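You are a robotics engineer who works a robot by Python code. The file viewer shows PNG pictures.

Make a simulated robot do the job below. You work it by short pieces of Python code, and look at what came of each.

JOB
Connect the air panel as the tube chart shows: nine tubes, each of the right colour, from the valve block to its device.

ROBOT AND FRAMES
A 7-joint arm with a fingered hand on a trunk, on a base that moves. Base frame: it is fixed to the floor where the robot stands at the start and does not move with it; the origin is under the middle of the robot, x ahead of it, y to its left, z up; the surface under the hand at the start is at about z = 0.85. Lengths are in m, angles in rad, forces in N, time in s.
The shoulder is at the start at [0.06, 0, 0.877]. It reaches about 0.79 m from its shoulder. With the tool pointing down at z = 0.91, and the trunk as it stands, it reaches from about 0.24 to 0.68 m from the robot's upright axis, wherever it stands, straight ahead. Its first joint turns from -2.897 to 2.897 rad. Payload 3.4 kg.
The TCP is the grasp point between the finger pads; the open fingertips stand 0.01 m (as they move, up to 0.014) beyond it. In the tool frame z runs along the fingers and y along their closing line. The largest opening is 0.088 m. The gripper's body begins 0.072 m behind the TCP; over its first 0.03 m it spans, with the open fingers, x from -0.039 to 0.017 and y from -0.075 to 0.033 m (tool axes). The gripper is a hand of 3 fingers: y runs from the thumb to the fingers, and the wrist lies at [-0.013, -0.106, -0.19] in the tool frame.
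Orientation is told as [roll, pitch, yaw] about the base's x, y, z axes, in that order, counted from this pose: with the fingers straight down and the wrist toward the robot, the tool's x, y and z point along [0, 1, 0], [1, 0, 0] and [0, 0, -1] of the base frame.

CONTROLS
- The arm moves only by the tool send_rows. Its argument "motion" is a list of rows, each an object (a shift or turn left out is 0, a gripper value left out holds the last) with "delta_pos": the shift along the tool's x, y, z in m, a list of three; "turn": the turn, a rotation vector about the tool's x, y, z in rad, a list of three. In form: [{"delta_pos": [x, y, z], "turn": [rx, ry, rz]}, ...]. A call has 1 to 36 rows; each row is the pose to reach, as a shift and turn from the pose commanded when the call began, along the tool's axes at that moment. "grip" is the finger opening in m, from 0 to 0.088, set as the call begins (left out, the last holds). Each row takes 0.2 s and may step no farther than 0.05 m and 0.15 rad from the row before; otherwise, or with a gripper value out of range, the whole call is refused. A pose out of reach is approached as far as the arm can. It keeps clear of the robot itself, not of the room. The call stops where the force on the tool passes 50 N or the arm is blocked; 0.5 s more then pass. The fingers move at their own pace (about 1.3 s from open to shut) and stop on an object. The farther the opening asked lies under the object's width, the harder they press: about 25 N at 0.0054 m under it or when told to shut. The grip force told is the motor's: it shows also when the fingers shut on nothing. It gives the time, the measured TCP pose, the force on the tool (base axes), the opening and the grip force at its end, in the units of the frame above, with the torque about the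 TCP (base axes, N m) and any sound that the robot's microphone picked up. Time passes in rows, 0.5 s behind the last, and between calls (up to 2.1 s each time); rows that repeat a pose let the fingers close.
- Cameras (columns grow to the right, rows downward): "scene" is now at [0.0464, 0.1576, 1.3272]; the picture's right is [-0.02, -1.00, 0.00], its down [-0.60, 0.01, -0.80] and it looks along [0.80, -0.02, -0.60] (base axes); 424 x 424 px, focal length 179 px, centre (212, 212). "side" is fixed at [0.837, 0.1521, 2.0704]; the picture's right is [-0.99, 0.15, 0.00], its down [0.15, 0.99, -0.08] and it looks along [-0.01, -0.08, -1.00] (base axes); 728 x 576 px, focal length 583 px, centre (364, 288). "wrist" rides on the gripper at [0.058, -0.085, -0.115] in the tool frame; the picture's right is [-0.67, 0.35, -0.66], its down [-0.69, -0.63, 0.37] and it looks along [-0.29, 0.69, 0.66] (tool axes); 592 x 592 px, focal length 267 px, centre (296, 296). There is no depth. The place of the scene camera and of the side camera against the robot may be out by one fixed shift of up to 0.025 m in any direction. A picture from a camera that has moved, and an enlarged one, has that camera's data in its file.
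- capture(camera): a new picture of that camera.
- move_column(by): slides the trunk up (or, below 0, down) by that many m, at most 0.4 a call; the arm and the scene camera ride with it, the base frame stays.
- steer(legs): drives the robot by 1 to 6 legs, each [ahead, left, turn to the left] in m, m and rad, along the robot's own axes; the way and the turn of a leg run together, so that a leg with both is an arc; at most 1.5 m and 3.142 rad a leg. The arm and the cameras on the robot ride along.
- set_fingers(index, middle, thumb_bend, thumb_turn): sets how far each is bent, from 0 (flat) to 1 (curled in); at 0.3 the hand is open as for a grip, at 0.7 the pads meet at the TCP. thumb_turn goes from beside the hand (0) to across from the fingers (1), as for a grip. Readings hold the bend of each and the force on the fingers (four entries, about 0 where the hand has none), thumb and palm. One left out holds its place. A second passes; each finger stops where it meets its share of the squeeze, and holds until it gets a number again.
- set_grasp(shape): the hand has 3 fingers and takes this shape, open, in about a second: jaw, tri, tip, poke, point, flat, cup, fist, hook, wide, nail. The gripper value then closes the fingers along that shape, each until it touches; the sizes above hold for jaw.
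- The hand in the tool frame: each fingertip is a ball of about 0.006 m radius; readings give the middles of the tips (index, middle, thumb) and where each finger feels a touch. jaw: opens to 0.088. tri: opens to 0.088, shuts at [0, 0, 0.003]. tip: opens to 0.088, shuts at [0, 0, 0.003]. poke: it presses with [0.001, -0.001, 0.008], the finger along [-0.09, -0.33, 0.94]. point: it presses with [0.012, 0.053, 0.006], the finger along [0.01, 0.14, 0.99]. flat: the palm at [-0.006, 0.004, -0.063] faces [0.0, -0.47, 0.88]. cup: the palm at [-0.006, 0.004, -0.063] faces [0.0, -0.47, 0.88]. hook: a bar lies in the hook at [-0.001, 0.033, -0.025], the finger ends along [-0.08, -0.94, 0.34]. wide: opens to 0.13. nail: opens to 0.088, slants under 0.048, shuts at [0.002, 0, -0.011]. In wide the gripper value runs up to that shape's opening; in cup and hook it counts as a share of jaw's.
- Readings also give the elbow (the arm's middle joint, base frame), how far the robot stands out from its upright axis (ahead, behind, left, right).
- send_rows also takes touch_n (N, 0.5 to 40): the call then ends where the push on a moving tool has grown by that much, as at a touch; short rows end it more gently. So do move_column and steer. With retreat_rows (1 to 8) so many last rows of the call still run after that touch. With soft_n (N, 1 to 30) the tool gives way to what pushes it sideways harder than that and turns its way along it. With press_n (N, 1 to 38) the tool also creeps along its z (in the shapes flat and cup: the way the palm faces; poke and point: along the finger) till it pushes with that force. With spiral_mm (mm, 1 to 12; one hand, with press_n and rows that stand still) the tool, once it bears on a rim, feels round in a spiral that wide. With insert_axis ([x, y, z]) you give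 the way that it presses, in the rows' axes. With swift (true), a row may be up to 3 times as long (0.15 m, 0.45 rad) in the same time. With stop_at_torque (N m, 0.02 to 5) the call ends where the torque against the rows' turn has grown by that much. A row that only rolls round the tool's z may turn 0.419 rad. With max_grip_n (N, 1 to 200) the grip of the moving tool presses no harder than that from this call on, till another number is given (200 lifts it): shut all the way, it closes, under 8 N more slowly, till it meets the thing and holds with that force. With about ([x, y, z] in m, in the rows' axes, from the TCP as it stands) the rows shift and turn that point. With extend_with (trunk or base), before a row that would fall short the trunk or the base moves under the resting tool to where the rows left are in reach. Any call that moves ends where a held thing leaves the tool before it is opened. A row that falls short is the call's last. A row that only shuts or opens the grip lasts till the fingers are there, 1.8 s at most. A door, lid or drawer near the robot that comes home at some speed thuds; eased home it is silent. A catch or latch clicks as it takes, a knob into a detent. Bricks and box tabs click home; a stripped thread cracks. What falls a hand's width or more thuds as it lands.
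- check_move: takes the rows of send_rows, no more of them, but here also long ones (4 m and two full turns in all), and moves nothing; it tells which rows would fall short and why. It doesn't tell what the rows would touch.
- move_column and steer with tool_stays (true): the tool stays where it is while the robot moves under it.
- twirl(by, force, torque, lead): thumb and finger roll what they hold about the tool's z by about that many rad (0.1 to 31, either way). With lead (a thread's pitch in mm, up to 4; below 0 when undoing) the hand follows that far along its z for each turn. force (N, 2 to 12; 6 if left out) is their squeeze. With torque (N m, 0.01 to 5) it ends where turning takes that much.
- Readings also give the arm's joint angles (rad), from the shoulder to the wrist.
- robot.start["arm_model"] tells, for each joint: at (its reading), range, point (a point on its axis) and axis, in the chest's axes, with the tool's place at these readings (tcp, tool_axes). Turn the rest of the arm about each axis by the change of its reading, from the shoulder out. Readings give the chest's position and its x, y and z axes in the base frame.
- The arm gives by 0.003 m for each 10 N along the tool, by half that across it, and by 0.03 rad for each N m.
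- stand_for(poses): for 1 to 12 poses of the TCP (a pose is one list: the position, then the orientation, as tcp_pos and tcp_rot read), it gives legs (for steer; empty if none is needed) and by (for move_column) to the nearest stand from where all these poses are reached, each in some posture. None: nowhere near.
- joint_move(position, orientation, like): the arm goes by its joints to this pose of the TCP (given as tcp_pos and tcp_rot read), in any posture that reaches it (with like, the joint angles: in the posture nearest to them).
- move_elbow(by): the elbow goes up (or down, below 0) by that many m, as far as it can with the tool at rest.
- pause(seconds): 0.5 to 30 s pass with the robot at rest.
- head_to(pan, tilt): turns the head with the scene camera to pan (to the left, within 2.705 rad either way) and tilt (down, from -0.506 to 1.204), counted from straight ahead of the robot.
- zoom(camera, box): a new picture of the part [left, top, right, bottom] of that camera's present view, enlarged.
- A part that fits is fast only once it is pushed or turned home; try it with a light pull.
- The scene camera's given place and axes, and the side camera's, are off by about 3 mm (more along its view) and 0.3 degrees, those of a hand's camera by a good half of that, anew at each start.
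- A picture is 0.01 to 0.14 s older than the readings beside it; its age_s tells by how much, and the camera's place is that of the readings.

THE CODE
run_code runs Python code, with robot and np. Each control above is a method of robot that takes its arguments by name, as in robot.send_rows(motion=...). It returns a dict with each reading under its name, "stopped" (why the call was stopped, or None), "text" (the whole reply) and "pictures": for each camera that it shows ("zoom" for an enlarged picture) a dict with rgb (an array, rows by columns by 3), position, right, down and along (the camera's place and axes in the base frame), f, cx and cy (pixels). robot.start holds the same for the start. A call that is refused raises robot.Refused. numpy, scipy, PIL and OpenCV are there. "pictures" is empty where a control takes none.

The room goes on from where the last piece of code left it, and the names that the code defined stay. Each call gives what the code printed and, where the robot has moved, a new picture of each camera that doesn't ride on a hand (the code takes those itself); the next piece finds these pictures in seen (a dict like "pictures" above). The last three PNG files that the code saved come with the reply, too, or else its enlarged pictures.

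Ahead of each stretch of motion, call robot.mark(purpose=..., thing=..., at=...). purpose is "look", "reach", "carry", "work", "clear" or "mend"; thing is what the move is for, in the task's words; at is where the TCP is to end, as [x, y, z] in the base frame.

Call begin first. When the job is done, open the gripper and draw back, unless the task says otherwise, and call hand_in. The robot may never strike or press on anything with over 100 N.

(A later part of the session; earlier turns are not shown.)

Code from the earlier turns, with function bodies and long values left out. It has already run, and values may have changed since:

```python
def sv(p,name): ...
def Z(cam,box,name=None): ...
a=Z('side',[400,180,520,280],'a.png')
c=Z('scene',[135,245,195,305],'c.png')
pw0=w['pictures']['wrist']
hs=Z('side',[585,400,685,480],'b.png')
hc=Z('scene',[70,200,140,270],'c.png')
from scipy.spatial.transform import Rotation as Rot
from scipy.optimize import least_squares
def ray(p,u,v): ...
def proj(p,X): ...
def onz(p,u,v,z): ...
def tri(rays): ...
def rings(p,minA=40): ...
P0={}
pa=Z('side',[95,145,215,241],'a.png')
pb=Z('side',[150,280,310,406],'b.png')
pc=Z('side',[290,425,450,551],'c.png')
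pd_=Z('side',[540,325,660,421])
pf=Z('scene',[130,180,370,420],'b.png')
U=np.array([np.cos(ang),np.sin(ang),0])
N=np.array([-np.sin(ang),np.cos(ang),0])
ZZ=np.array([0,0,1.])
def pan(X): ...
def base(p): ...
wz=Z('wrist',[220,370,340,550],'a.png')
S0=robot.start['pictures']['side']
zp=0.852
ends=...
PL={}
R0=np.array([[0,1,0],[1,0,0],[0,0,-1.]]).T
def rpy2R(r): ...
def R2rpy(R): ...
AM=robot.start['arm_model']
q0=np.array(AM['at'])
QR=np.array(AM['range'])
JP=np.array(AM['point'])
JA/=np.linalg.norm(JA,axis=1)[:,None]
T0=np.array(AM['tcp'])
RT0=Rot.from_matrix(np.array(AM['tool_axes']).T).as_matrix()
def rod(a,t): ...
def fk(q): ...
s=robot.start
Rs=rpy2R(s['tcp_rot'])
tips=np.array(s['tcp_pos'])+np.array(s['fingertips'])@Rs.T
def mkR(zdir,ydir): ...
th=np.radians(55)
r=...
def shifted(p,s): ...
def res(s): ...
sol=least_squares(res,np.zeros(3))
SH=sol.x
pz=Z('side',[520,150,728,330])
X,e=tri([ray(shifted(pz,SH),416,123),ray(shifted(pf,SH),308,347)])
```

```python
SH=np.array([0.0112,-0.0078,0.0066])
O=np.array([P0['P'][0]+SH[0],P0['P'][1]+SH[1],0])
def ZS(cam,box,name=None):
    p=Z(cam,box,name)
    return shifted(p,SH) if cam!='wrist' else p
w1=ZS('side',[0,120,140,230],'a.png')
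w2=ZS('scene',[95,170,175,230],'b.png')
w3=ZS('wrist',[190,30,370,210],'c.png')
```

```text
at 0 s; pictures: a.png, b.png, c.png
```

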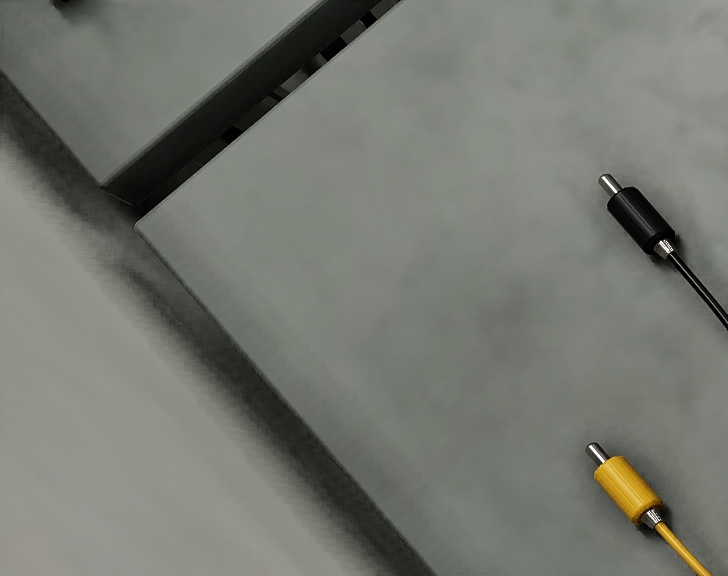

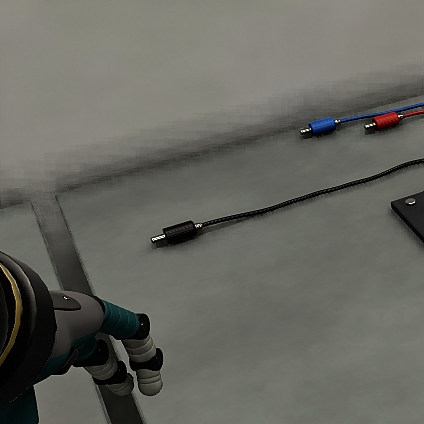

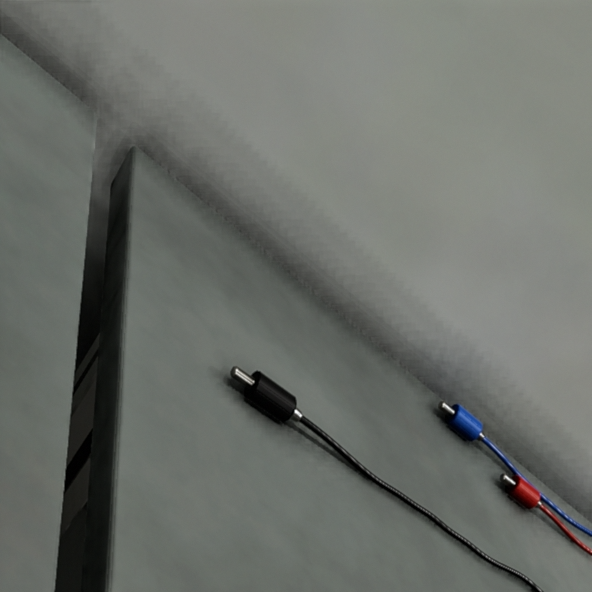

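```python
PORT={k:pan(P0[k]+SH) for k in P0}
PORT['VAC']=np.array([0.4016,0.0063,0.902])
RP=np.stack([U,N,ZZ],1) # panel->base
def Rz(a): return Rot.from_euler('z',a).as_matrix()
def ik(p,R,q,iters=60):
    q=np.array(q,float)
    for i in range(iters):
        t,Rt,pts,ax=fk(q)
        e=np.r_[p-t,0.25*Rot.from_matrix(R@Rt.T).as_rotvec()]
        if np.linalg.norm(e)<2e-4: return q,True
        J=np.vstack([np.cross(ax,t-pts).T,0.25*ax.T])
        dq=J.T@np.linalg.solve(J@J.T+4e-4*np.eye(6),e)
        m=np.abs(dq).max()
        if m>0.4:dq*=0.4/m
        q=np.clip(q+dq,QR[:,0]+0.03,QR[:,1]-0.03)
    return q,False
# stand = (u,n,heading rel. to +n (left positive), trunk rise)
def st2T(st):
    return np.array([st[0],st[1],0.876+st[3]]),Rz(np.pi/2+st[2])
def d_chart(X):
    X=np.atleast_2d(X)
    A=np.array([-0.245,0.906]);B=np.array([-0.093,1.167]);e=B-A
    t=np.clip(((X[:,1:]-A)@e)/(e@e),0,1);dn=np.linalg.norm(X[:,1:]-A-t[:,None]*e,axis=1)
    du=np.maximum(0,np.maximum(0.091-X[:,0],X[:,0]-0.512));d1=np.hypot(dn,du)
    A=np.array([-0.063,0.855]);B=np.array([-0.115,1.125]);e=B-A
    t=np.clip(((X[:,1:]-A)@e)/(e@e),0,1);dn=np.linalg.norm(X[:,1:]-A-t[:,None]*e,axis=1)
    du=np.minimum(abs(X[:,0]-0.167),abs(X[:,0]-0.436))
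    return np.minimum(d1,np.hypot(dn,du))
def body(q,st):
    c0,Rc=st2T(st);t,Rt,pts,ax=fk(q);pts=pts@Rc.T+c0;t=Rc@t+c0;Rt=Rc@Rt
    S=[];l=np.linspace(0,1,7)[:,None]
    S+=[(x,0.062) for x in pts[1]+l*(pts[3]-pts[1])]
    S+=[(x,0.052) for x in pts[3]+l*(pts[5]-pts[3])]
    S+=[(pts[6],0.045),(t+Rt@[-0.012,-0.04,-0.105],0.036),(t+Rt@[-0.008,-0.01,-0.075],0.03),(t+Rt@[0.058,-0.09,-0.12],0.022)]
    return np.array([s[0] for s in S]),np.array([s[1] for s in S]),pts
def clear(q,st):
    X,r,pts=body(q,st);return (d_chart(X)-r).min()
rng=np.random.default_rng(0)
def sols(p,R,st,n=24):
    c0,Rc=st2T(st);pl=Rc.T@(np.array(p)-c0);Rl=Rc.T@R;out=[]
    for i in range(n):
        qq=np.array([rng.uniform(-1.5,1.5),rng.uniform(0.2,1.6),rng.uniform(-1.5,1.5),rng.uniform(.3,2),rng.uniform(-2,2),rng.uniform(-1.5,1.5),rng.uniform(-2.5,2.5)])
        q,ok=ik(pl,Rl,qq)
        if ok: out.append(q)
    return out
def R_pick(az,typ,th):
    # az: stem direction in panel axes (deg)
    a=np.array([np.cos(np.radians(az)),np.sin(np.radians(az)),0]);th=np.radians(th)
    z=a*np.cos(th)-ZZ*np.sin(th); x=(a*np.sin(th)+ZZ*np.cos(th))*(1 if typ=='B' else -1)
    return np.stack([x,np.cross(z,x),z],1)
def R_ins(az,typ,th):
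    # az: the way the fingers point, seen from above (deg)
    h=np.array([np.cos(np.radians(az)),np.sin(np.radians(az)),0]);th=np.radians(th)
    z=-ZZ*np.cos(th)+h*np.sin(th); x=(-ZZ*np.sin(th)-h*np.cos(th))*(1 if typ=='B' else -1)
    return np.stack([x,np.cross(z,x),z],1)
print(R_pick(180,'B',50),R_ins(0,'B',50))
def rep(nm,p,R,st):
    S=sols(p,R,st)
    if not S: print(nm,'none');return
    S=[q for q in S if body(q,st)[2][3][2]>1.05] or S
    cs=[min(clear(q,st),0.08)+0.05*min(0.6,np.minimum(q-QR[:,0],QR[:,1]-q).min()) for q in S];q=S[int(np.argmax(cs))]
    pts=body(q,st)[2];print(nm,len(S),'clr %.3f'%clear(q,st),q.round(2),'elb',pts[3].round(2),'wr',pts[5].round(2))
st=(-0.1,-0.32,0,0.24)
for k in ['kC_L','bC_L','rB_L','rA_L','y_L','kB_L','kC_R','bC_R','rB_R','rA_R']:
    T,F=PL[k];m=(T+F)/2;m[2]=0.86
    rep(k,m,R_pick(180 if k[-1]=='L' else 0,'B' if k[-1]=='L' else 'A',50),st)
for k in ['VAC','5','BL','4','GB','3A']:
    for typ,az in [('B',-40),('B',-10),('A',0),('A',35)]:
        rep(k+typ+str(az),PORT[k]+[0,0,0.015],R_ins(az,typ,50),st)
```

```text
[[-0.766   0.     -0.6428]
 [ 0.      1.      0.    ]
 [ 0.6428  0.     -0.766 ]] [[-0.6428 -0.      0.766 ]
 [-0.      1.      0.    ]
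 [-0.766   0.     -0.6428]]
kC_L 17 clr 0.161 [-0.32  1.01  0.03  1.49 -0.89 -0.36  1.55] elb [-0.17 -0.03  1.23] wr [-0.25  0.17  1.  ]
bC_L 22 clr 0.109 [ 0.17  1.45  0.33  0.65  0.73  0.57 -0.52] elb [-0.07  0.    1.12] wr [-0.07  0.29  1.  ]
rB_L 22 clr 0.086 [ 0.26  1.3   0.18  0.91 -2.07 -0.63  2.32] elb [-0.04 -0.01  1.15] wr [-0.01  0.26  1.  ]
rA_L 21 clr 0.111 [ 0.01  1.45 -0.92  1.04  2.06  1.31 -1.03] elb [-0.07  0.    1.13] wr [0.13 0.2  1.  ]
y_L none
kB_L none
kC_R 21 clr 0.162 [-0.46  1.09 -0.73  1.64  0.98 -0.11 -0.98] elb [-0.19 -0.03  1.21] wr [-0.05  0.17  1.01]
bC_R none
rB_R none
rA_R none
VACB-40 19 clr 0.061 [ 0.02  1.33 -1.18  1.69 -1.08 -0.18  1.27] elb [-0.06 -0.    1.17] wr [0.23 0.01 1.05]
VACB-10 20 clr 0.000 [ 0.21  1.17 -1.08  1.86 -0.53 -0.77  0.2 ] elb [-0.02 -0.03  1.2 ] wr [ 0.25 -0.07  1.05]
VACA0 18 clr 0.090 [ 0.11  1.67 -1.42  1.16  0.55  1.04  2.57] elb [-0.04 -0.01  1.09] wr [0.25 0.11 1.03]
VACA35 21 clr 0.050 [ 0.02  1.29 -1.1   1.75  0.23  0.08  2.26] elb [-0.06 -0.01  1.17] wr [0.22 0.   1.03]
5B-40 18 clr 0.057 [-0.16  0.87 -0.85  2.12 -1.98  0.34  2.  ] elb [-0.11 -0.04  1.27] wr [0.1  0.01 1.04]
5B-10 17 clr -0.001 [ 0.04  0.76 -0.84  2.33 -0.12 -0.74 -0.43] elb [-0.07 -0.06  1.29] wr [ 0.12 -0.08  1.04]
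5A0 20 clr 0.069 [ 0.2   0.93 -0.42  1.67  2.38 -1.07  0.34] elb [-0.04 -0.04  1.25] wr [0.12 0.11 1.02]
5A35 23 clr 0.030 [-0.33  1.08 -0.98  2.16 -1.22  0.22 -2.48] elb [-0.15 -0.02  1.22] wr [ 0.09 -0.    1.02]
BLB-40 22 clr 0.080 [ 0.16  1.38 -0.99  0.96 -0.02  0.51  0.2 ] elb [-0.03 -0.01  1.15] wr [0.2  0.19 1.06]
BLB-10 19 clr 0.082 [ 0.07  1.27 -1.05  1.4  -0.83 -0.31  0.72] elb [-0.05 -0.01  1.18] wr [0.22 0.1  1.06]
BLA0 none
BLA35 17 clr 0.105 [ 0.02  1.52 -1.23  1.07  0.31  0.67  2.43] elb [-0.06  0.    1.12] wr [0.19 0.18 1.04]
4B-40 19 clr 0.065 [-0.64  1.44 -1.26  2.2   1.89  0.22 -1.38] elb [-0.23 -0.03  1.14] wr [0.07 0.01 1.04]
4B-10 17 clr 0.010 [-0.01  0.67 -0.78  2.42  0.02 -0.75 -0.57] elb [-0.08 -0.08  1.31] wr [ 0.09 -0.08  1.04]
4A0 21 clr 0.060 [-0.49  1.61 -1.31  1.75  0.57  1.02  2.65] elb [-0.19 -0.01  1.1 ] wr [0.09 0.11 1.02]
4A35 20 clr 0.024 [-0.33  0.91 -0.85  2.24 -1.35  0.4  -2.38] elb [-0.14 -0.04  1.26] wr [ 0.05 -0.    1.02]
GBB-40 23 clr 0.136 [-0.35  1.34 -1.19  1.75  0.57  0.2  -0.2 ] elb [-0.16 -0.01  1.16] wr [0.11 0.1  1.04]
GBB-10 19 clr 0.058 [-0.14  0.98 -0.96  2.03 -0.16 -0.5  -0.12] elb [-0.1  -0.03  1.24] wr [0.13 0.01 1.04]
GBA0 16 clr 0.130 [-0.14  1.62 -1.33  1.14  0.44  1.26  2.77] elb [-0.1  0.   1.1] wr [0.13 0.19 1.02]
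GBA35 21 clr 0.118 [-0.41  1.42 -1.19  1.8   0.4   0.37  2.38] elb [-0.17 -0.01  1.14] wr [0.1  0.09 1.02]
3AB-40 20 clr 0.086 [-0.84  1.22 -1.17  2.32  0.16  0.07  0.34] elb [-0.26 -0.07  1.19] wr [-0.    0.01  1.04]
3AB-10 none
3AA0 21 clr 0.076 [ 0.44  0.79  0.15  1.87  2.14 -1.36  0.7 ] elb [-0.01 -0.07  1.28] wr [0.02 0.11 1.02]
3AA35 18 clr 0.045 [-0.31  0.7  -0.6   2.34 -1.34  0.68 -2.34] elb [-0.14 -0.07  1.3 ] wr [-0.02 -0.    1.02]
at 0 s; pictures: none, as the robot has not moved
```

```python
robot.mark(purpose='reach',thing='red tube',at=[0.388,0.401,1.226])
r=robot.move_column(by=0.24);print(r['text'])
pz=ZS('side',[520,150,728,330],'a.png')
```

```text
time: 3.4
tcp_pos: [0.3873, 0.402, 1.2251]
tcp_rot: [-0.002, 0.0, 0.002]
contact_force: [-0.1, 0.2, 0.4]
wrist_torque: [0.03, -0.03, 0.0]
gripper_width: 0.0873
grasp_force: 0.1
shape: jaw
bend: [0.3, 0.3, 0.3, 0.97]
finger forces: [0.0, 0.0, 0.0, 0.0, 0.0, 0.0]
fingertips: [[0.0053, 0.0493, 0.002], [-0.0094, 0.0494, 0.0035], [0.0005, -0.0497, 0.0008]]
joint angles: [1.45, -0.796, 1.71, 0.967, 0.456, 1.37, 0.632]
elbow: [0.0699, 0.1916, 1.2973]
trunk travel left (down, up): [-0.59, 0.0]
robot x, y, heading: [0.0026, -0.0026, 0.001]
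stands out: [0.452, 0.245, 0.479, 0.238]
chest position: [-0.0009, 0.0023, 1.1169]
chest axes: [[1.0, 0.0, 0.0006], [0.0, 1.0, -0.0013], [-0.0006, 0.0013, 1.0]]
head pan, tilt: [-0.021, 0.639]
at 3 s; pictures: scene, side, a.png
```

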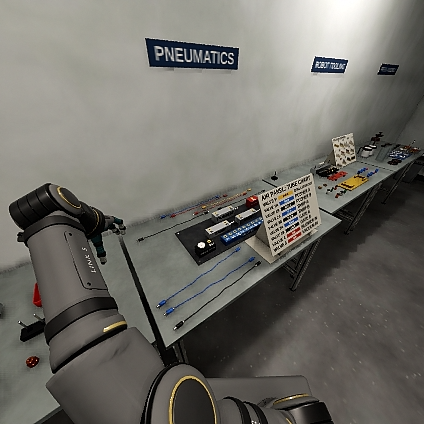

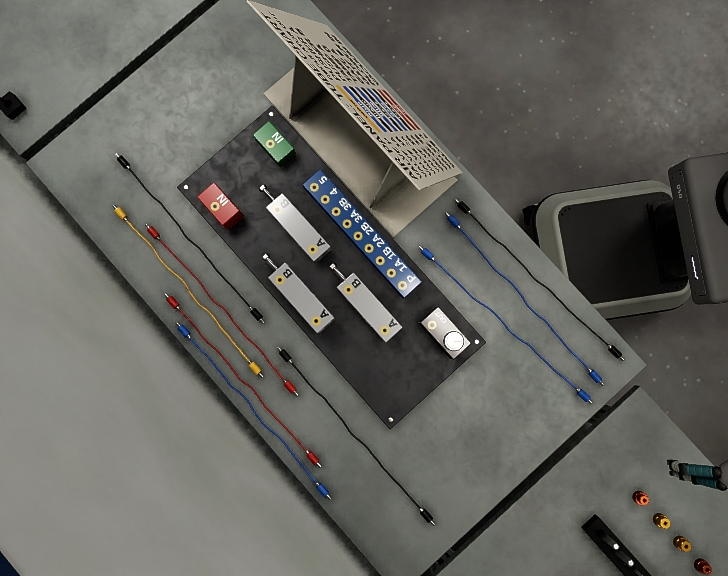

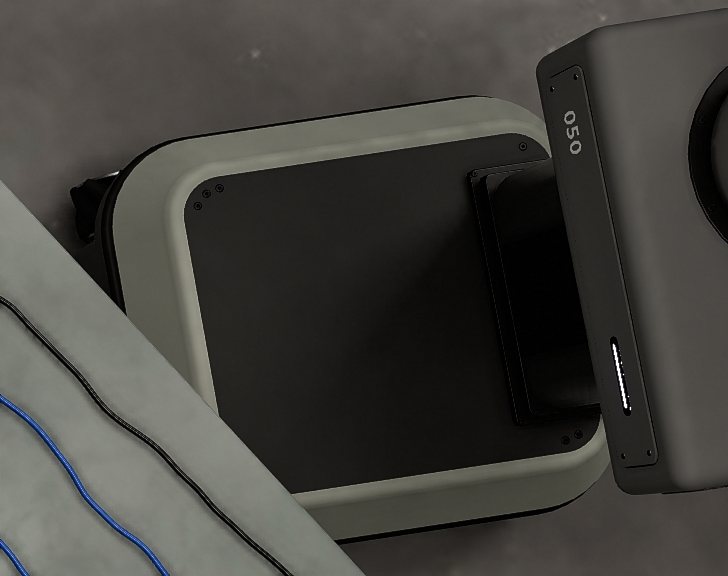

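```python
for z in (0.15,0.2,0.25,0.3):
    print(z,[onz(pz,*uv,z)[:2].round(3) for uv in [(205,330),(577,290),(370,154),(415,473),(511,300),(490,190),(528,400)]])
for a_,b_ in [((416,123),(597,28)),((378,152),(538,65)),((441,498),(620,490)),((483,506),(685,490)),((437,385),(614,340))]:
    o,d1=ray(pz,*a_);o2,d2=ray(pz,*b_)
    print(tri([(o+[0,0,0.24],d1),(o2,d2)]))
w4=ZS('scene',[140,30,245,80],'a.png'); w5=ZS('side',[0,520,70,576],'b.png')
```

```text
0.15 [array([ 0.147, -0.026]), array([-0.244, -0.01 ]), array([-0.056, -0.184]), array([-0.041,  0.153]), array([-0.174, -0.01 ]), array([-0.174, -0.128]), array([-0.171,  0.095])]
0.2 [array([ 0.166, -0.022]), array([-0.215, -0.006]), array([-0.033, -0.175]), array([-0.018,  0.153]), array([-0.147, -0.006]), array([-0.147, -0.121]), array([-0.145,  0.097])]
0.25 [array([ 0.184, -0.017]), array([-0.187, -0.002]), array([-0.009, -0.167]), array([0.005, 0.152]), array([-0.121, -0.002]), array([-0.121, -0.114]), array([-0.118,  0.098])]
0.3 [array([ 0.202, -0.013]), array([-0.159,  0.002]), array([ 0.014, -0.158]), array([0.028, 0.152]), array([-0.094,  0.002]), array([-0.094, -0.107]), array([-0.092,  0.099])]
(array([ 0.1738, -0.1033,  0.9617]), [np.float64(0.0012073253004398381), np.float64(0.0012073253004396534)])
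(array([ 0.1695, -0.1005,  0.8845]), [np.float64(0.00017576325023845756), np.float64(0.0001757632502384458)])
(array([0.1786, 0.1757, 0.9004]), [np.float64(0.003495137891463598), np.float64(0.003495137891463603)])
(array([0.1908, 0.1813, 0.9873]), [np.float64(0.0008306765864335684), np.float64(0.0008306765864335215)])
(array([0.1703, 0.0863, 0.9107]), [np.float64(0.0009438581635984076), np.float64(0.0009438581635983894)])
at 3 s; pictures: a.png, b.png
```

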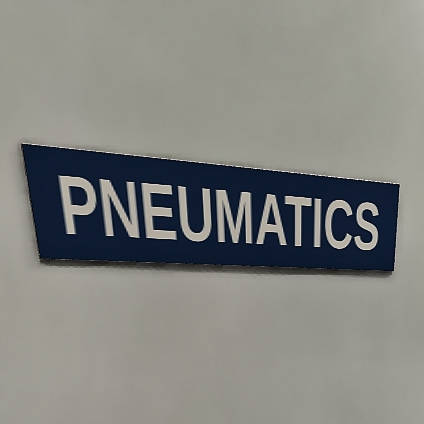

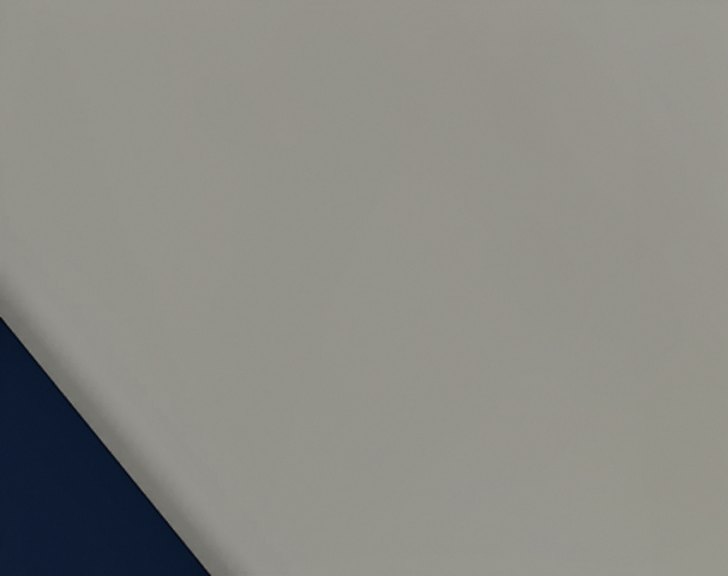

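```python
# wall from the sign's lower edge
def plane(p,a_,b_):
    o,d1=ray(p,*a_);_,d2=ray(p,*b_);n=np.cross(d1,d2);return n/np.linalg.norm(n),o
n1,o1=plane(w4,(40,259),(394,270));n2,o2=plane(w5,(0,317),(211,576))
X=np.linalg.solve(np.array([n1,n2,U]),[n1@o1,n2@o2,U@O]);print('sign',pan(X))
LAST=r
def leg_to(u,n,hd=0):
    x,y,h=LAST['robot x, y, heading'];tg=base([u,n,0]);H=np.arctan2(N[1],N[0])+hd
    dl=Rz(-h)[:2,:2]@(tg[:2]-[x,y]);t=H-h
    if abs(t)<1e-3: return [float(dl[0]),float(dl[1]),float(t)]
    V=np.array([[np.sin(t),-(1-np.cos(t))],[1-np.cos(t),np.sin(t)]])/t
    v=np.linalg.solve(V,dl);return [float(v[0]),float(v[1]),float(t)]
lg=leg_to(-0.10,-0.49);print(lg)
robot.mark(purpose='reach',thing='red tube',at=list(base([-0.5,-0.1,1.225])))
r=robot.steer(legs=[lg]);LAST=r;print(r['text']);print(pan([*r['robot x, y, heading'][:2],0]))
```

```text
sign [0.     0.4388 1.6194]
[0.24483486887870912, -0.2035156193312783, 0.5794744871806223]
time: 5.4
tcp_pos: [0.4023, 0.4176, 1.2264]
tcp_rot: [0.0, 0.0, 0.567]
contact_force: [-0.5, -0.2, 0.2]
wrist_torque: [0.0, -0.01, 0.03]
gripper_width: 0.0873
grasp_force: 0.0
shape: jaw
bend: [0.3, 0.3, 0.3, 0.97]
finger forces: [0.0, 0.0, 0.0, 0.0, 0.0, 0.0]
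fingertips: [[0.0053, 0.0493, 0.002], [-0.0094, 0.0494, 0.0035], [0.0005, -0.0497, 0.0008]]
joint angles: [1.456, -0.796, 1.712, 0.96, 0.456, 1.372, 0.632]
elbow: [0.2476, 0.0725, 1.2954]
trunk travel left (down, up): [-0.59, 0.0]
robot x, y, heading: [0.2909, -0.1267, 0.566]
stands out: [0.455, 0.278, 0.477, 0.275]
chest position: [0.2888, -0.1297, 1.1176]
chest axes: [[0.8442, 0.5361, -0.0011], [-0.5361, 0.8442, 0.0002], [0.0011, 0.0004, 1.0]]
head pan, tilt: [-0.021, 0.639]
[-0.0994 -0.491   0.    ]
at 5 s; pictures: scene, side
```

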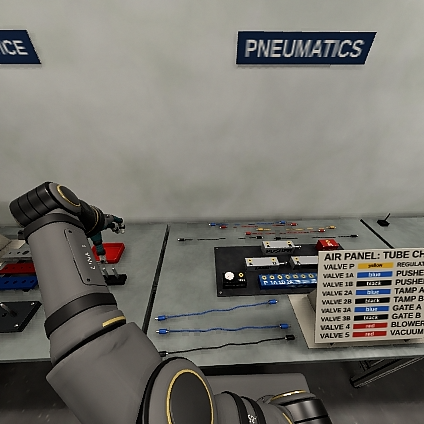

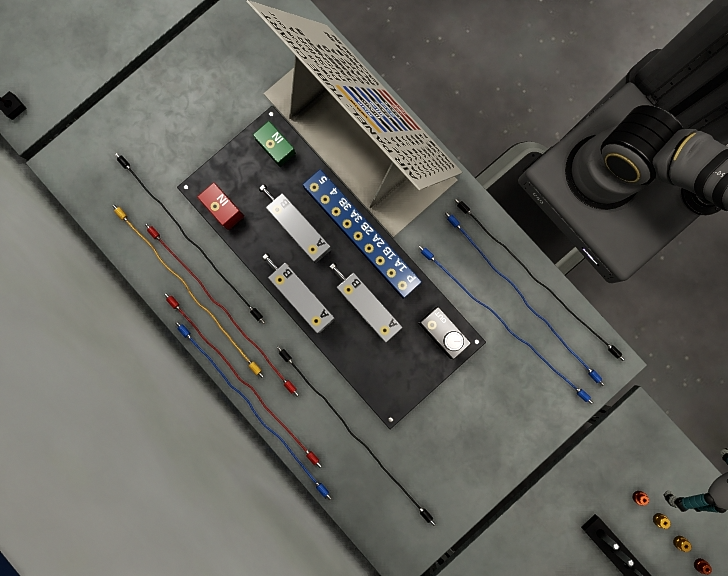

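```python
pc2=ZS('scene',[215,205,345,300],'a.png')
pz2=ZS('side',[490,60,728,290],'b.png')
for x in rings(pc2,15): print(np.array(x))
for k in PORT: print(k,proj(pc2,base(PORT[k])).round(1),end='; ')
def stand_now():
    x,y,h=LAST['robot x, y, heading'];c=pan(LAST['chest position'])
    return (c[0],c[1],h-np.arctan2(N[1],N[0]),c[2]-0.876)
print(stand_now())
def roll_about(R,a,deg): return Rot.from_rotvec(np.array(a)*np.radians(deg)).as_matrix()@R
Rp=roll_about(R_pick(180,'B',52),[1,0,0],8);print(Rp)
st=(-0.10,-0.30,0,0.24)
S=sols([0.004,0.308,0.90],Rp,st,60)
for q in sorted(S,key=lambda q:q[2]):
    print(q.round(2),body(q,st)[2][3].round(2))
```

```text
[160.4866 294.1632  10.2338  13.2533]
[186.1939 293.2024   9.8331  13.7508]
[237.4377 291.4816   9.4816  13.8926]
[211.8299 292.3074   9.7836  14.1179]
[262.7692 290.5202   9.2754  14.2103]
[288.1424 289.6679   9.0859  14.614 ]
[313.2539 288.7233   9.0333  14.6927]
[ 85.1485 285.0626  11.385   13.9008]
[113.8596 237.8819  10.7375  13.7411]
[190.1671 235.2079  10.0803  14.2317]
[265.8237 232.9149   9.5719  14.9529]
[170.5908 181.9056   8.8646  12.7845]
[241.167  179.8118   8.4107  13.6468]
[367.88   176.0015   5.8879  12.3757]
[148.3819 135.8307   7.2065  16.3823]
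[264.652  134.2245   6.9596 186.2895]
[382.2258 129.5904   7.3372  17.1466]
REG [ 85.8 285.3]; P [161.4 294.7]; 1A [187.1 293.8]; 1B [212.8 293. ]; 2A [238.5 292.2]; 2B [263.9 291.3]; 3A [289.3 290.5]; 3B [314.7 289.6]; 4 [340.  288.8]; 5 [365.3 288. ]; TA [114.7 238.2]; TB [191.4 235.9]; PA [171.7 182.4]; PB [242.5 180.5]; GA [267.1 233.6]; GB [342.7 231.4]; BL [369.7 176.9]; VAC [460.7 276. ]; (np.float64(-0.09805103288044764), np.float64(-0.49440960522413074), np.float64(-0.014474487180622386), np.float64(0.24159999999999993))
[[-0.788   0.     -0.6157]
 [-0.0857  0.9903  0.1097]
 [ 0.6097  0.1392 -0.7803]]
[-2.24 -1.13 -2.53  1.35 -2.34 -0.59  1.98] [ 0.08 -0.07  1.2 ]
[-0.25  1.72 -1.46  1.35 -0.46 -1.63  2.17] [-0.13  0.02  1.07]
[-0.15  1.4  -1.08  1.35 -0.88 -1.45  1.94] [-0.11  0.02  1.15]
[-0.08  1.28 -0.91  1.35 -1.03 -1.36  1.88] [-0.09  0.02  1.17]
[-0.    1.2  -0.77  1.35 -1.15 -1.28  1.83] [-0.08  0.01  1.19]
[ 0.06  1.15 -0.66  1.35 -1.24 -1.22  1.81] [-0.06  0.01  1.2 ]
[ 0.07  1.15 -0.66  1.35 -1.24 -1.21  1.81] [-0.06  0.01  1.2 ]
[ 0.08  1.14 -0.63  1.35 -1.26 -1.2   1.8 ] [-0.06  0.01  1.2 ]
[ 0.1   1.13 -0.6   1.35  1.86  1.18 -1.35] [-0.05  0.    1.2 ]
[ 0.21  1.07 -0.43  1.35 -1.41 -1.09  1.77] [-0.03 -0.    1.21]
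[ 0.24  1.06 -0.38  1.35  1.7   1.07 -1.37] [-0.03 -0.01  1.22]
[ 0.24  1.06 -0.38  1.35 -1.45 -1.06  1.77] [-0.03 -0.01  1.22]
[ 0.27  1.05 -0.34  1.35 -1.47 -1.04  1.77] [-0.02 -0.01  1.22]
[ 0.29  1.04 -0.3   1.35 -1.5  -1.03  1.77] [-0.02 -0.01  1.22]
[ 0.31  1.04 -0.28  1.35 -1.52 -1.01  1.76] [-0.02 -0.01  1.22]
[ 0.36  1.03 -0.21  1.35 -1.57 -0.98  1.76] [-0.01 -0.02  1.22]
[ 0.36  1.03 -0.2   1.35  1.57  0.98 -1.38] [-0.01 -0.02  1.22]
[ 0.38  1.03 -0.18  1.35 -1.59 -0.96  1.76] [-0.   -0.02  1.22]
[ 0.38  1.03 -0.17  1.35 -1.6  -0.96  1.76] [-0.   -0.02  1.22]
[ 0.39  1.02 -0.15  1.35  1.53  0.95 -1.38] [-0.   -0.02  1.22]
[ 0.52  1.02  0.04  1.35 -1.75 -0.86  1.78] [ 0.02 -0.03  1.22]
[ 0.52  1.02  0.04  1.35 -1.75 -0.85  1.78] [ 0.02 -0.03  1.22]
[ 0.54  1.02  0.06  1.35  1.37  0.84 -1.36] [ 0.02 -0.03  1.22]
[ 0.73  1.05  0.35  1.35 -2.03 -0.71  1.85] [ 0.05 -0.05  1.22]
[ 0.77  1.07  0.41  1.35 -2.09 -0.68  1.87] [ 0.06 -0.06  1.21]
[ 0.78  1.07  0.41  1.35 -2.09 -0.68  1.87] [ 0.06 -0.06  1.21]
[ 0.81  1.08  0.47  1.35 -2.15 -0.65  1.9 ] [ 0.07 -0.06  1.21]
[ 0.81  1.08  0.47  1.35 -2.16 -0.65  1.9 ] [ 0.07 -0.06  1.21]
[ 0.91  1.14  0.62  1.35  0.78  0.58 -1.15] [ 0.08 -0.07  1.2 ]
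[ 0.96  1.17  0.7   1.35  0.67  0.55 -1.09] [ 0.09 -0.08  1.19]
[ 0.96  1.17  0.71  1.35 -2.49 -0.55  2.06] [ 0.09 -0.08  1.19]
[ 0.97  1.18  0.72  1.35  0.63  0.55 -1.07] [ 0.09 -0.08  1.19]
[ 1.02  1.22  0.81  1.35  0.47  0.52 -0.97] [ 0.1  -0.09  1.18]
[ 1.03  1.24  0.84  1.35  0.42  0.51 -0.94] [ 0.11 -0.09  1.18]
[ 1.06  1.27  0.89  1.35 -2.83 -0.5   2.27] [ 0.11 -0.09  1.17]
[ 1.11  1.33  0.99  1.35  0.1   0.48 -0.74] [ 0.12 -0.1   1.16]
[ 1.12  1.34  1.01  1.35  0.06  0.48 -0.71] [ 0.12 -0.1   1.16]
[ 1.18  1.47  1.18  1.35 -0.34  0.5  -0.46] [ 0.13 -0.11  1.13]
[ 1.2   1.53  1.24  1.35 -0.5   0.52 -0.36] [ 0.13 -0.12  1.12]
[ 1.21  1.54  1.26  1.35 -0.53  0.53 -0.34] [ 0.13 -0.12  1.11]
[ 1.22  1.58  1.3   1.35 -0.63  0.55 -0.28] [ 0.13 -0.12  1.1 ]
[ 1.22  1.59  1.31  1.35 -0.65  0.55 -0.27] [ 0.13 -0.12  1.1 ]
[ 1.24  1.67  1.4   1.35  2.31 -0.6   2.96] [ 0.13 -0.12  1.09]
[ 1.25  1.76  1.5   1.35 -1.    0.66 -0.1 ] [ 0.13 -0.13  1.07]
[ 1.23  2.03  1.81  1.35 -1.43  0.88  0.02] [ 0.11 -0.13  1.01]
at 5 s; pictures: a.png, b.png
```

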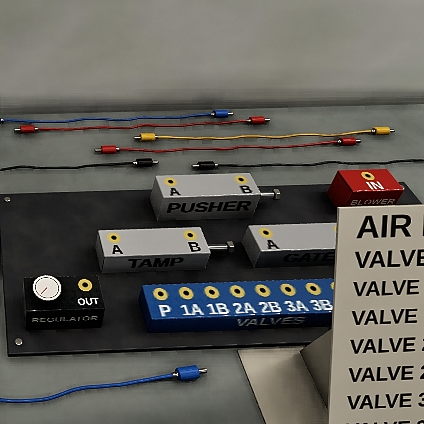

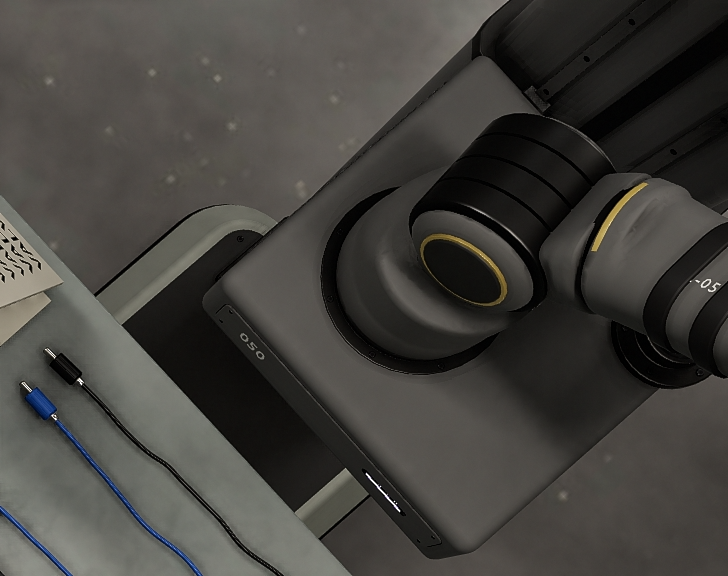

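```python
qa=np.array(LAST['joint angles']);stn=stand_now()
def simjoint(qs,st,n=8):
    c0,Rc=st2T(st)
    for qa,qb in zip(qs[:-1],qs[1:]):
        A=fk(qa)[0];B=fk(qb)[0]
        for s in np.linspace(0,1,n+1):
            q=qa+(qb-qa)*s;t,Rt,pts,ax=fk(q);e=(B-A)/np.linalg.norm(B-A)
            print('%.2f'%s,'tcp',(Rc@t+c0).round(2),'dev %.2f'%np.linalg.norm(np.cross(t-A,e)),'elb(chest)',pts[3].round(2),'wr',pts[5].round(2),'chart %.2f'%clear(q,st),'z',(Rc@Rt[:,2]).round(1))
c0,Rc=st2T((-0.10,-0.30,0,0.24))
qb,ok=ik(Rc.T@(np.array([0.004,0.308,0.97])-c0),Rc.T@Rp,[0.1,1.13,-0.6,1.35,1.86,1.18,-1.35]);print(qb,ok)
simjoint([qa,qb],stn)
```

```text
[ 0.0529  0.9676 -0.667   1.4019  1.7625  1.2117 -1.2271] True
0.00 tcp [-0.49 -0.1   1.23] dev 0.00 elb(chest) [0.07 0.19 0.18] wr [0.28 0.39 0.3 ] chart 0.27 z [ 0.  0. -1.]
0.12 tcp [-0.44 -0.11  1.35] dev 0.13 elb(chest) [0.05 0.14 0.22] wr [0.27 0.28 0.4 ] chart 0.27 z [-0.2  0.1 -1. ]
0.25 tcp [-0.36 -0.1   1.43] dev 0.24 elb(chest) [0.05 0.08 0.25] wr [0.28 0.15 0.46] chart 0.27 z [-0.5  0.1 -0.9]
0.38 tcp [-0.27 -0.07  1.46] dev 0.31 elb(chest) [0.07 0.02 0.26] wr [0.32 0.01 0.45] chart 0.27 z [-0.7  0.1 -0.8]
0.50 tcp [-0.17 -0.01  1.43] dev 0.33 elb(chest) [ 0.11 -0.02  0.26] wr [ 0.39 -0.1   0.39] chart 0.27 z [-0.8  0.1 -0.6]
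0.62 tcp [-0.1   0.06  1.35] dev 0.29 elb(chest) [ 0.16 -0.06  0.24] wr [ 0.45 -0.17  0.28] chart 0.18 z [-0.9  0.1 -0.5]
0.75 tcp [-0.06  0.11  1.23] dev 0.20 elb(chest) [ 0.21 -0.07  0.21] wr [ 0.48 -0.21  0.17] chart 0.08 z [-0.9  0.1 -0.5]
0.88 tcp [-0.02  0.12  1.09] dev 0.10 elb(chest) [ 0.25 -0.06  0.17] wr [ 0.49 -0.22  0.06] chart -0.00 z [-0.8  0.1 -0.6]
1.00 tcp [0.01 0.11 0.97] dev 0.00 elb(chest) [ 0.29 -0.03  0.13] wr [ 0.48 -0.23 -0.02] chart -0.02 z [-0.6  0.1 -0.8]
at 5 s; pictures: none, as the robot has not moved
```

```python
c0,Rc=st2T(stn)
pt=np.array([-0.12,0.04,1.17])
qb,ok=ik(Rc.T@(pt-c0),Rc.T@Rp,[0.1,0.7,-0.4,1.45,1.7,1.1,-1.2]);print(qb,ok)
simjoint([qa,qb],stn)
```

```text
[-0.2121  0.1187 -0.5152  1.8263  1.1799  0.8735 -0.7695] True
0.00 tcp [-0.49 -0.1   1.23] dev 0.00 elb(chest) [0.07 0.19 0.18] wr [0.28 0.39 0.3 ] chart 0.27 z [ 0.  0. -1.]
0.12 tcp [-0.46 -0.11  1.31] dev 0.09 elb(chest) [0.04 0.16 0.21] wr [0.25 0.32 0.37] chart 0.27 z [-0.1  0.1 -1. ]
0.25 tcp [-0.42 -0.12  1.38] dev 0.16 elb(chest) [0.02 0.12 0.23] wr [0.24 0.24 0.41] chart 0.27 z [-0.3  0.2 -1. ]
0.38 tcp [-0.36 -0.11  1.41] dev 0.21 elb(chest) [0.02 0.09 0.24] wr [0.26 0.15 0.43] chart 0.27 z [-0.4  0.2 -0.9]
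0.50 tcp [-0.29 -0.08  1.42] dev 0.22 elb(chest) [0.02 0.05 0.26] wr [0.29 0.07 0.42] chart 0.27 z [-0.5  0.2 -0.8]
0.62 tcp [-0.23 -0.04  1.39] dev 0.20 elb(chest) [0.04 0.02 0.26] wr [ 0.33 -0.    0.38] chart 0.27 z [-0.6  0.2 -0.8]
0.75 tcp [-0.19 -0.    1.33] dev 0.15 elb(chest) [ 0.07 -0.    0.26] wr [ 0.37 -0.05  0.32] chart 0.25 z [-0.7  0.1 -0.7]
0.88 tcp [-0.15  0.03  1.26] dev 0.08 elb(chest) [ 0.1  -0.01  0.26] wr [ 0.4  -0.08  0.25] chart 0.17 z [-0.7  0.1 -0.7]
1.00 tcp [-0.12  0.04  1.17] dev 0.00 elb(chest) [ 0.12 -0.01  0.26] wr [ 0.41 -0.1   0.18] chart 0.10 z [-0.6  0.1 -0.8]
at 5 s; pictures: none, as the robot has not moved
```

```python
def jm(p,R,like):
    global LAST
    r=robot.joint_move(position=[float(x) for x in base(p)],orientation=[float(x) for x in R2rpy(RP@R)],like=[float(x) for x in like]);LAST=r;return r
pt=np.array([-0.15,0.08,1.17])
qb,ok=ik(Rc.T@(pt-c0),Rc.T@Rp,[-0.1,0.4,-0.4,1.6,1.3,0.9,-0.8]);print(qb,ok)
simjoint([qa,qb],stn,4)
robot.mark(purpose='reach',thing='red tube',at=list(base(pt)))
try:
    r=jm(pt,Rp,qb);print(r['text'])
except robot.Refused as e: print('REF',e)
```

```text
[-0.1925  0.2407 -0.417   1.678   1.1917  0.8246 -0.689 ] True
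0.00 tcp [-0.49 -0.1   1.23] dev 0.00 elb(chest) [0.07 0.19 0.18] wr [0.28 0.39 0.3 ] chart 0.27 z [ 0.  0. -1.]
0.25 tcp [-0.42 -0.12  1.39] dev 0.17 elb(chest) [0.03 0.12 0.23] wr [0.24 0.24 0.42] chart 0.27 z [-0.3  0.2 -0.9]
0.50 tcp [-0.3  -0.07  1.44] dev 0.24 elb(chest) [0.04 0.04 0.26] wr [0.3  0.07 0.43] chart 0.27 z [-0.6  0.2 -0.8]
0.75 tcp [-0.21  0.02  1.35] dev 0.16 elb(chest) [ 0.09 -0.    0.26] wr [ 0.39 -0.04  0.32] chart 0.26 z [-0.7  0.1 -0.7]
1.00 tcp [-0.15  0.08  1.17] dev 0.00 elb(chest) [0.15 0.   0.25] wr [ 0.45 -0.07  0.18] chart 0.13 z [-0.6  0.1 -0.8]
time: 8.8
tcp_pos: [0.7399, 0.2287, 1.1694]
tcp_rot: [0.663, -0.137, 0.584]
contact_force: [-0.3, -0.1, -0.2]
wrist_torque: [-0.01, 0.01, -0.03]
gripper_width: 0.0873
grasp_force: 0.1
shape: jaw
bend: [0.3, 0.3, 0.3, 0.97]
finger forces: [0.1, 0.0, 0.0, 0.0, 0.0, 0.0]
fingertips: [[0.0053, 0.0493, 0.002], [-0.0094, 0.0494, 0.0035], [0.0005, -0.0497, 0.0008]]
joint angles: [-0.187, 0.246, -0.417, 1.67, 1.187, 0.836, -0.684]
elbow: [0.4168, -0.0432, 1.364]
trunk travel left (down, up): [-0.59, 0.0]
robot x, y, heading: [0.2904, -0.1266, 0.566]
stands out: [0.636, 0.277, 0.27, 0.274]
chest position: [0.2868, -0.128, 1.1174]
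chest axes: [[0.8445, 0.5355, 0.0002], [-0.5355, 0.8445, -0.0005], [-0.0005, 0.0003, 1.0]]
head pan, tilt: [-0.021, 0.639]
at 9 s; pictures: scene, side
```

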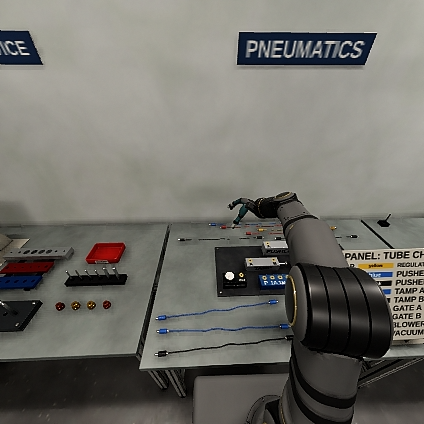

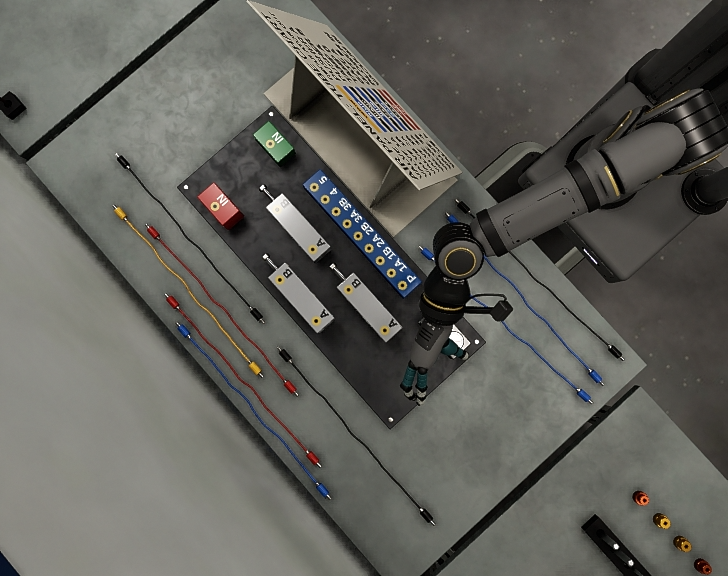

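```python
from scipy.interpolate import PchipInterpolator, CubicSpline
from scipy.spatial.transform import RotationSpline, Slerp
def cur():
    return pan(LAST['tcp_pos']),RP.T@rpy2R(LAST['tcp_rot'])
def path(wps,v=0.04,w=0.13,ease=True,start=None):
    p,R=start or cur();Ps=[p];Rs=[R]
    for wp in wps:
        Ps.append(np.array(wp[0],float));Rs.append(wp[1] if wp[1] is not None else Rs[-1])
    Ps=np.array(Ps);RR=Rot.from_matrix(np.array(Rs))
    seg=[max(np.linalg.norm(Ps[i+1]-Ps[i])/v,(RR[i+1]*RR[i].inv()).magnitude()/w,1e-3) for i in range(len(Ps)-1)]
    t=np.r_[0,np.cumsum(seg)];tt=np.linspace(0,t[-1],400)
    if len(t)>2:
        PP=PchipInterpolator(t,Ps)(tt)
    else: PP=Ps[0]+(Ps[1]-Ps[0])*(tt/t[-1])[:,None]
    QQ=Slerp(t,RR)(tt)
    if len(t)>2:
        from scipy.ndimage import gaussian_filter1d
        qq=QQ.as_quat()
        for i in range(1,len(qq)):
            if qq[i]@qq[i-1]<0: qq[i]*=-1
        sg=400*min(seg)/t[-1]*0.2;pad=int(4*sg)+2
        if pad<399:
            ex=np.vstack([2*qq[0]-qq[pad:0:-1],qq,2*qq[-1]-qq[-2:-pad-2:-1]])
            QQ=Rot.from_quat(gaussian_filter1d(ex,sg,axis=0)[pad:-pad])
    ds=np.maximum(np.linalg.norm(np.diff(PP,axis=0),axis=1)/v,(QQ[1:]*QQ[:-1].inv()).magnitude()/w)+1e-9
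    s=np.r_[0,np.cumsum(ds)];L=s[-1]
    n=max(1,int(np.ceil(L+(1.5 if ease and L>1 else 0))))
    wt=np.ones(n)
    if ease and n>=3: wt[0]=0.5;wt[-1]=0.35;wt[-2]=min(wt[-2],0.75)
    ss=np.cumsum(wt)/wt.sum()*L;ti=np.interp(ss,s,tt)
    Pn=np.stack([np.interp(ti,tt,PP[:,k]) for k in range(3)],1);Rn=Slerp(tt,QQ)(np.clip(ti,0,tt[-1])).as_matrix()
    Pn[-1]=Ps[-1];Rn[-1]=Rs[-1]
    return list(zip(Pn,Rn))
def rows_of(pth):
    p,R=cur()
    return [{'delta_pos':[float(x) for x in R.T@(P-p)],'turn':[float(x) for x in Rot.from_matrix(R.T@Q).as_rotvec()]} for P,Q in pth]
def follow(pth,st=None,q=None):
    st=st or stand_now();c0,Rc=st2T(st);q=np.array(LAST['joint angles'] if q is None else q);out=[]
    for P,Q in pth:
        q,ok=ik(Rc.T@(P-c0),Rc.T@Q,q);out.append((q,ok,clear(q,st)))
    return out
def status(r=None):
    r=r or LAST;p,R=cur()
    print('t',r['time'],'stop',r['stopped'],'| tcp',p.round(4),'F',(RP.T@np.array(r['contact_force'])).round(1),'T',(RP.T@np.array(r['wrist_torque'])).round(2),'w',r['gripper_width'],'gf',r['grasp_force'],'ff',r['finger forces'])
    print('   q',r['joint angles'],'elb',pan(r['elbow']).round(3),'trunk',r['trunk travel left (down, up)'],'chest z',r['chest position'][2],'clr %.3f'%clear(np.array(r['joint angles']),stand_now()))
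    known=('time','tcp_','contact_force','wrist_torque','gripper_width','grasp_force','shape','bend','finger forces','fingertips','joint angles','elbow','trunk travel','robot x','stands out','chest ','head pan')
    for l in r['text'].split('\n'):
        if not l.startswith(known): print('   >',l)
def send(pth,**kw):
    global LAST
    r=robot.send_rows(motion=rows_of(pth),**kw);LAST=r;status(r);return r
def preview(pth,st=None,q=None,chk=True):
    f=follow(pth,st,q);print(len(pth),'rows; ok',all(x[1] for x in f),'min clr %.3f'%min(x[2] for x in f),'end q',f[-1][0].round(2),'max dq %.2f'%max([np.abs(f[i+1][0]-f[i][0]).max() for i in range(len(f)-1)]+[0]))
    if chk and st is None: print(robot.check_move(motion=rows_of(pth))['text'])
    return f
pth=path([([-0.13,0.14,0.99],Rp)]);f=preview(pth)
if min(x[2] for x in f)>0.04:
    robot.mark(purpose='reach',thing='red tube',at=list(base([-0.13,0.14,0.99])))
    r=send(pth,grip=0.036)
    w=robot.capture(camera='wrist')['pictures']['wrist'];sv(w,'a.png')
```

```text
7 rows; ok True min clr 0.073 end q [-0.02  0.75 -0.29  1.53  1.64  0.8  -1.19] max dq 0.11
every row is in reach
fingertips at the last pose, as now bent (base frame): [[0.841, 0.276, 0.999], [0.848, 0.268, 0.99], [0.761, 0.219, 0.983]]
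t 10.7 stop None | tcp [-0.1297  0.14    0.9908] F [-0.2  0.1  0.2] T [ 0.   -0.01  0.02] w 0.0335 gf 0.1 ff [0.0, 0.0, 0.1, 0.0, 0.1, 0.1]
   q [-0.031, 0.747, -0.302, 1.543, 1.653, 0.799, -1.199] elb [-0.092 -0.235  1.287] trunk [-0.59, 0.0] chest z 1.1165 clr 0.075
   > joints allow a turn about the tool's z of: [1.745, -1.222]
at 11 s; pictures: scene, side, a.png
```

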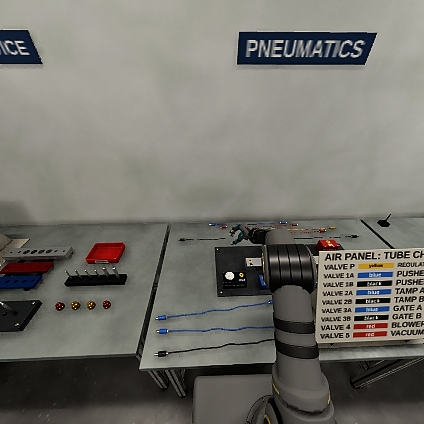

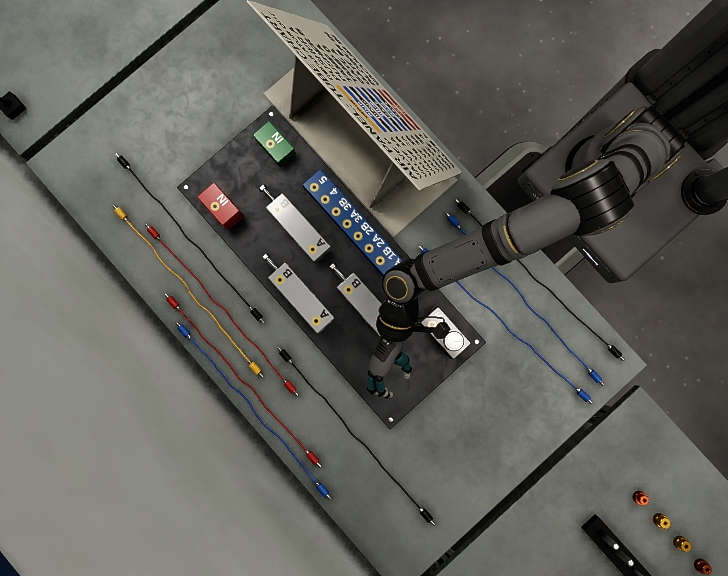

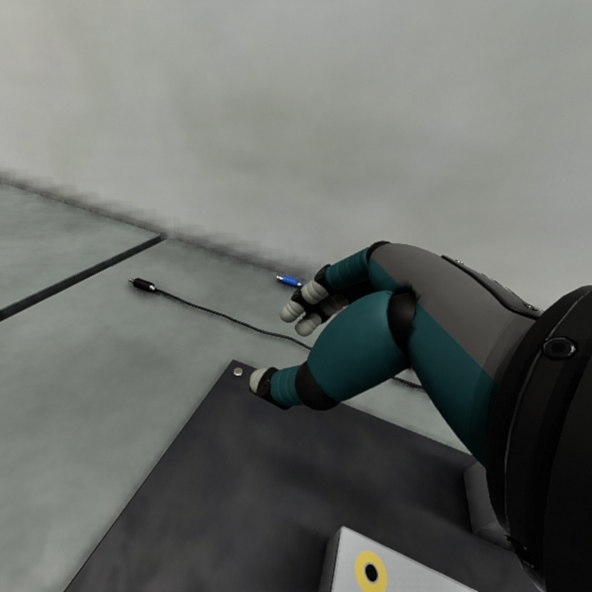

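```python
print(LAST['fingertips'],LAST['bend'])
wf=ZS('wrist',[230,250,390,410],'a.png')
sf=ZS('side',[340,310,460,406],'b.png')
cf=ZS('scene',[220,210,280,270],'c.png')
def tipsW():
    p,R=cur();return np.array([base(p+R@t) for t in np.array(LAST['fingertips'])])
print(proj(wf,tipsW()),proj(sf,tipsW()),proj(cf,tipsW()))
wt=ZS('wrist',[320,520,392,592]);print(rings(wt),proj(wt,base(PORT['TA'])))
```

```text
[[0.005, 0.0234, 0.0041], [-0.0092, 0.0242, 0.0036], [0.0005, -0.0238, 0.0035]] [0.54, 0.54, 0.55, 1.0]
[[215.0179 242.3748]
 [273.4907 292.1631]
 [114.2731 494.0633]] [[303.4502 519.5109]
 [272.5297 492.8161]
 [405.3765 406.013 ]] [[ 70.3702 172.5031]
 [ 86.5832 178.878 ]
 [ 84.1125 233.6927]]
[(418.3664245605469, 434.6697692871094, 253.83291625976562, 365.6590881347656)] [398.6875 457.2782]
at 11 s; pictures: a.png, b.png, c.png
```

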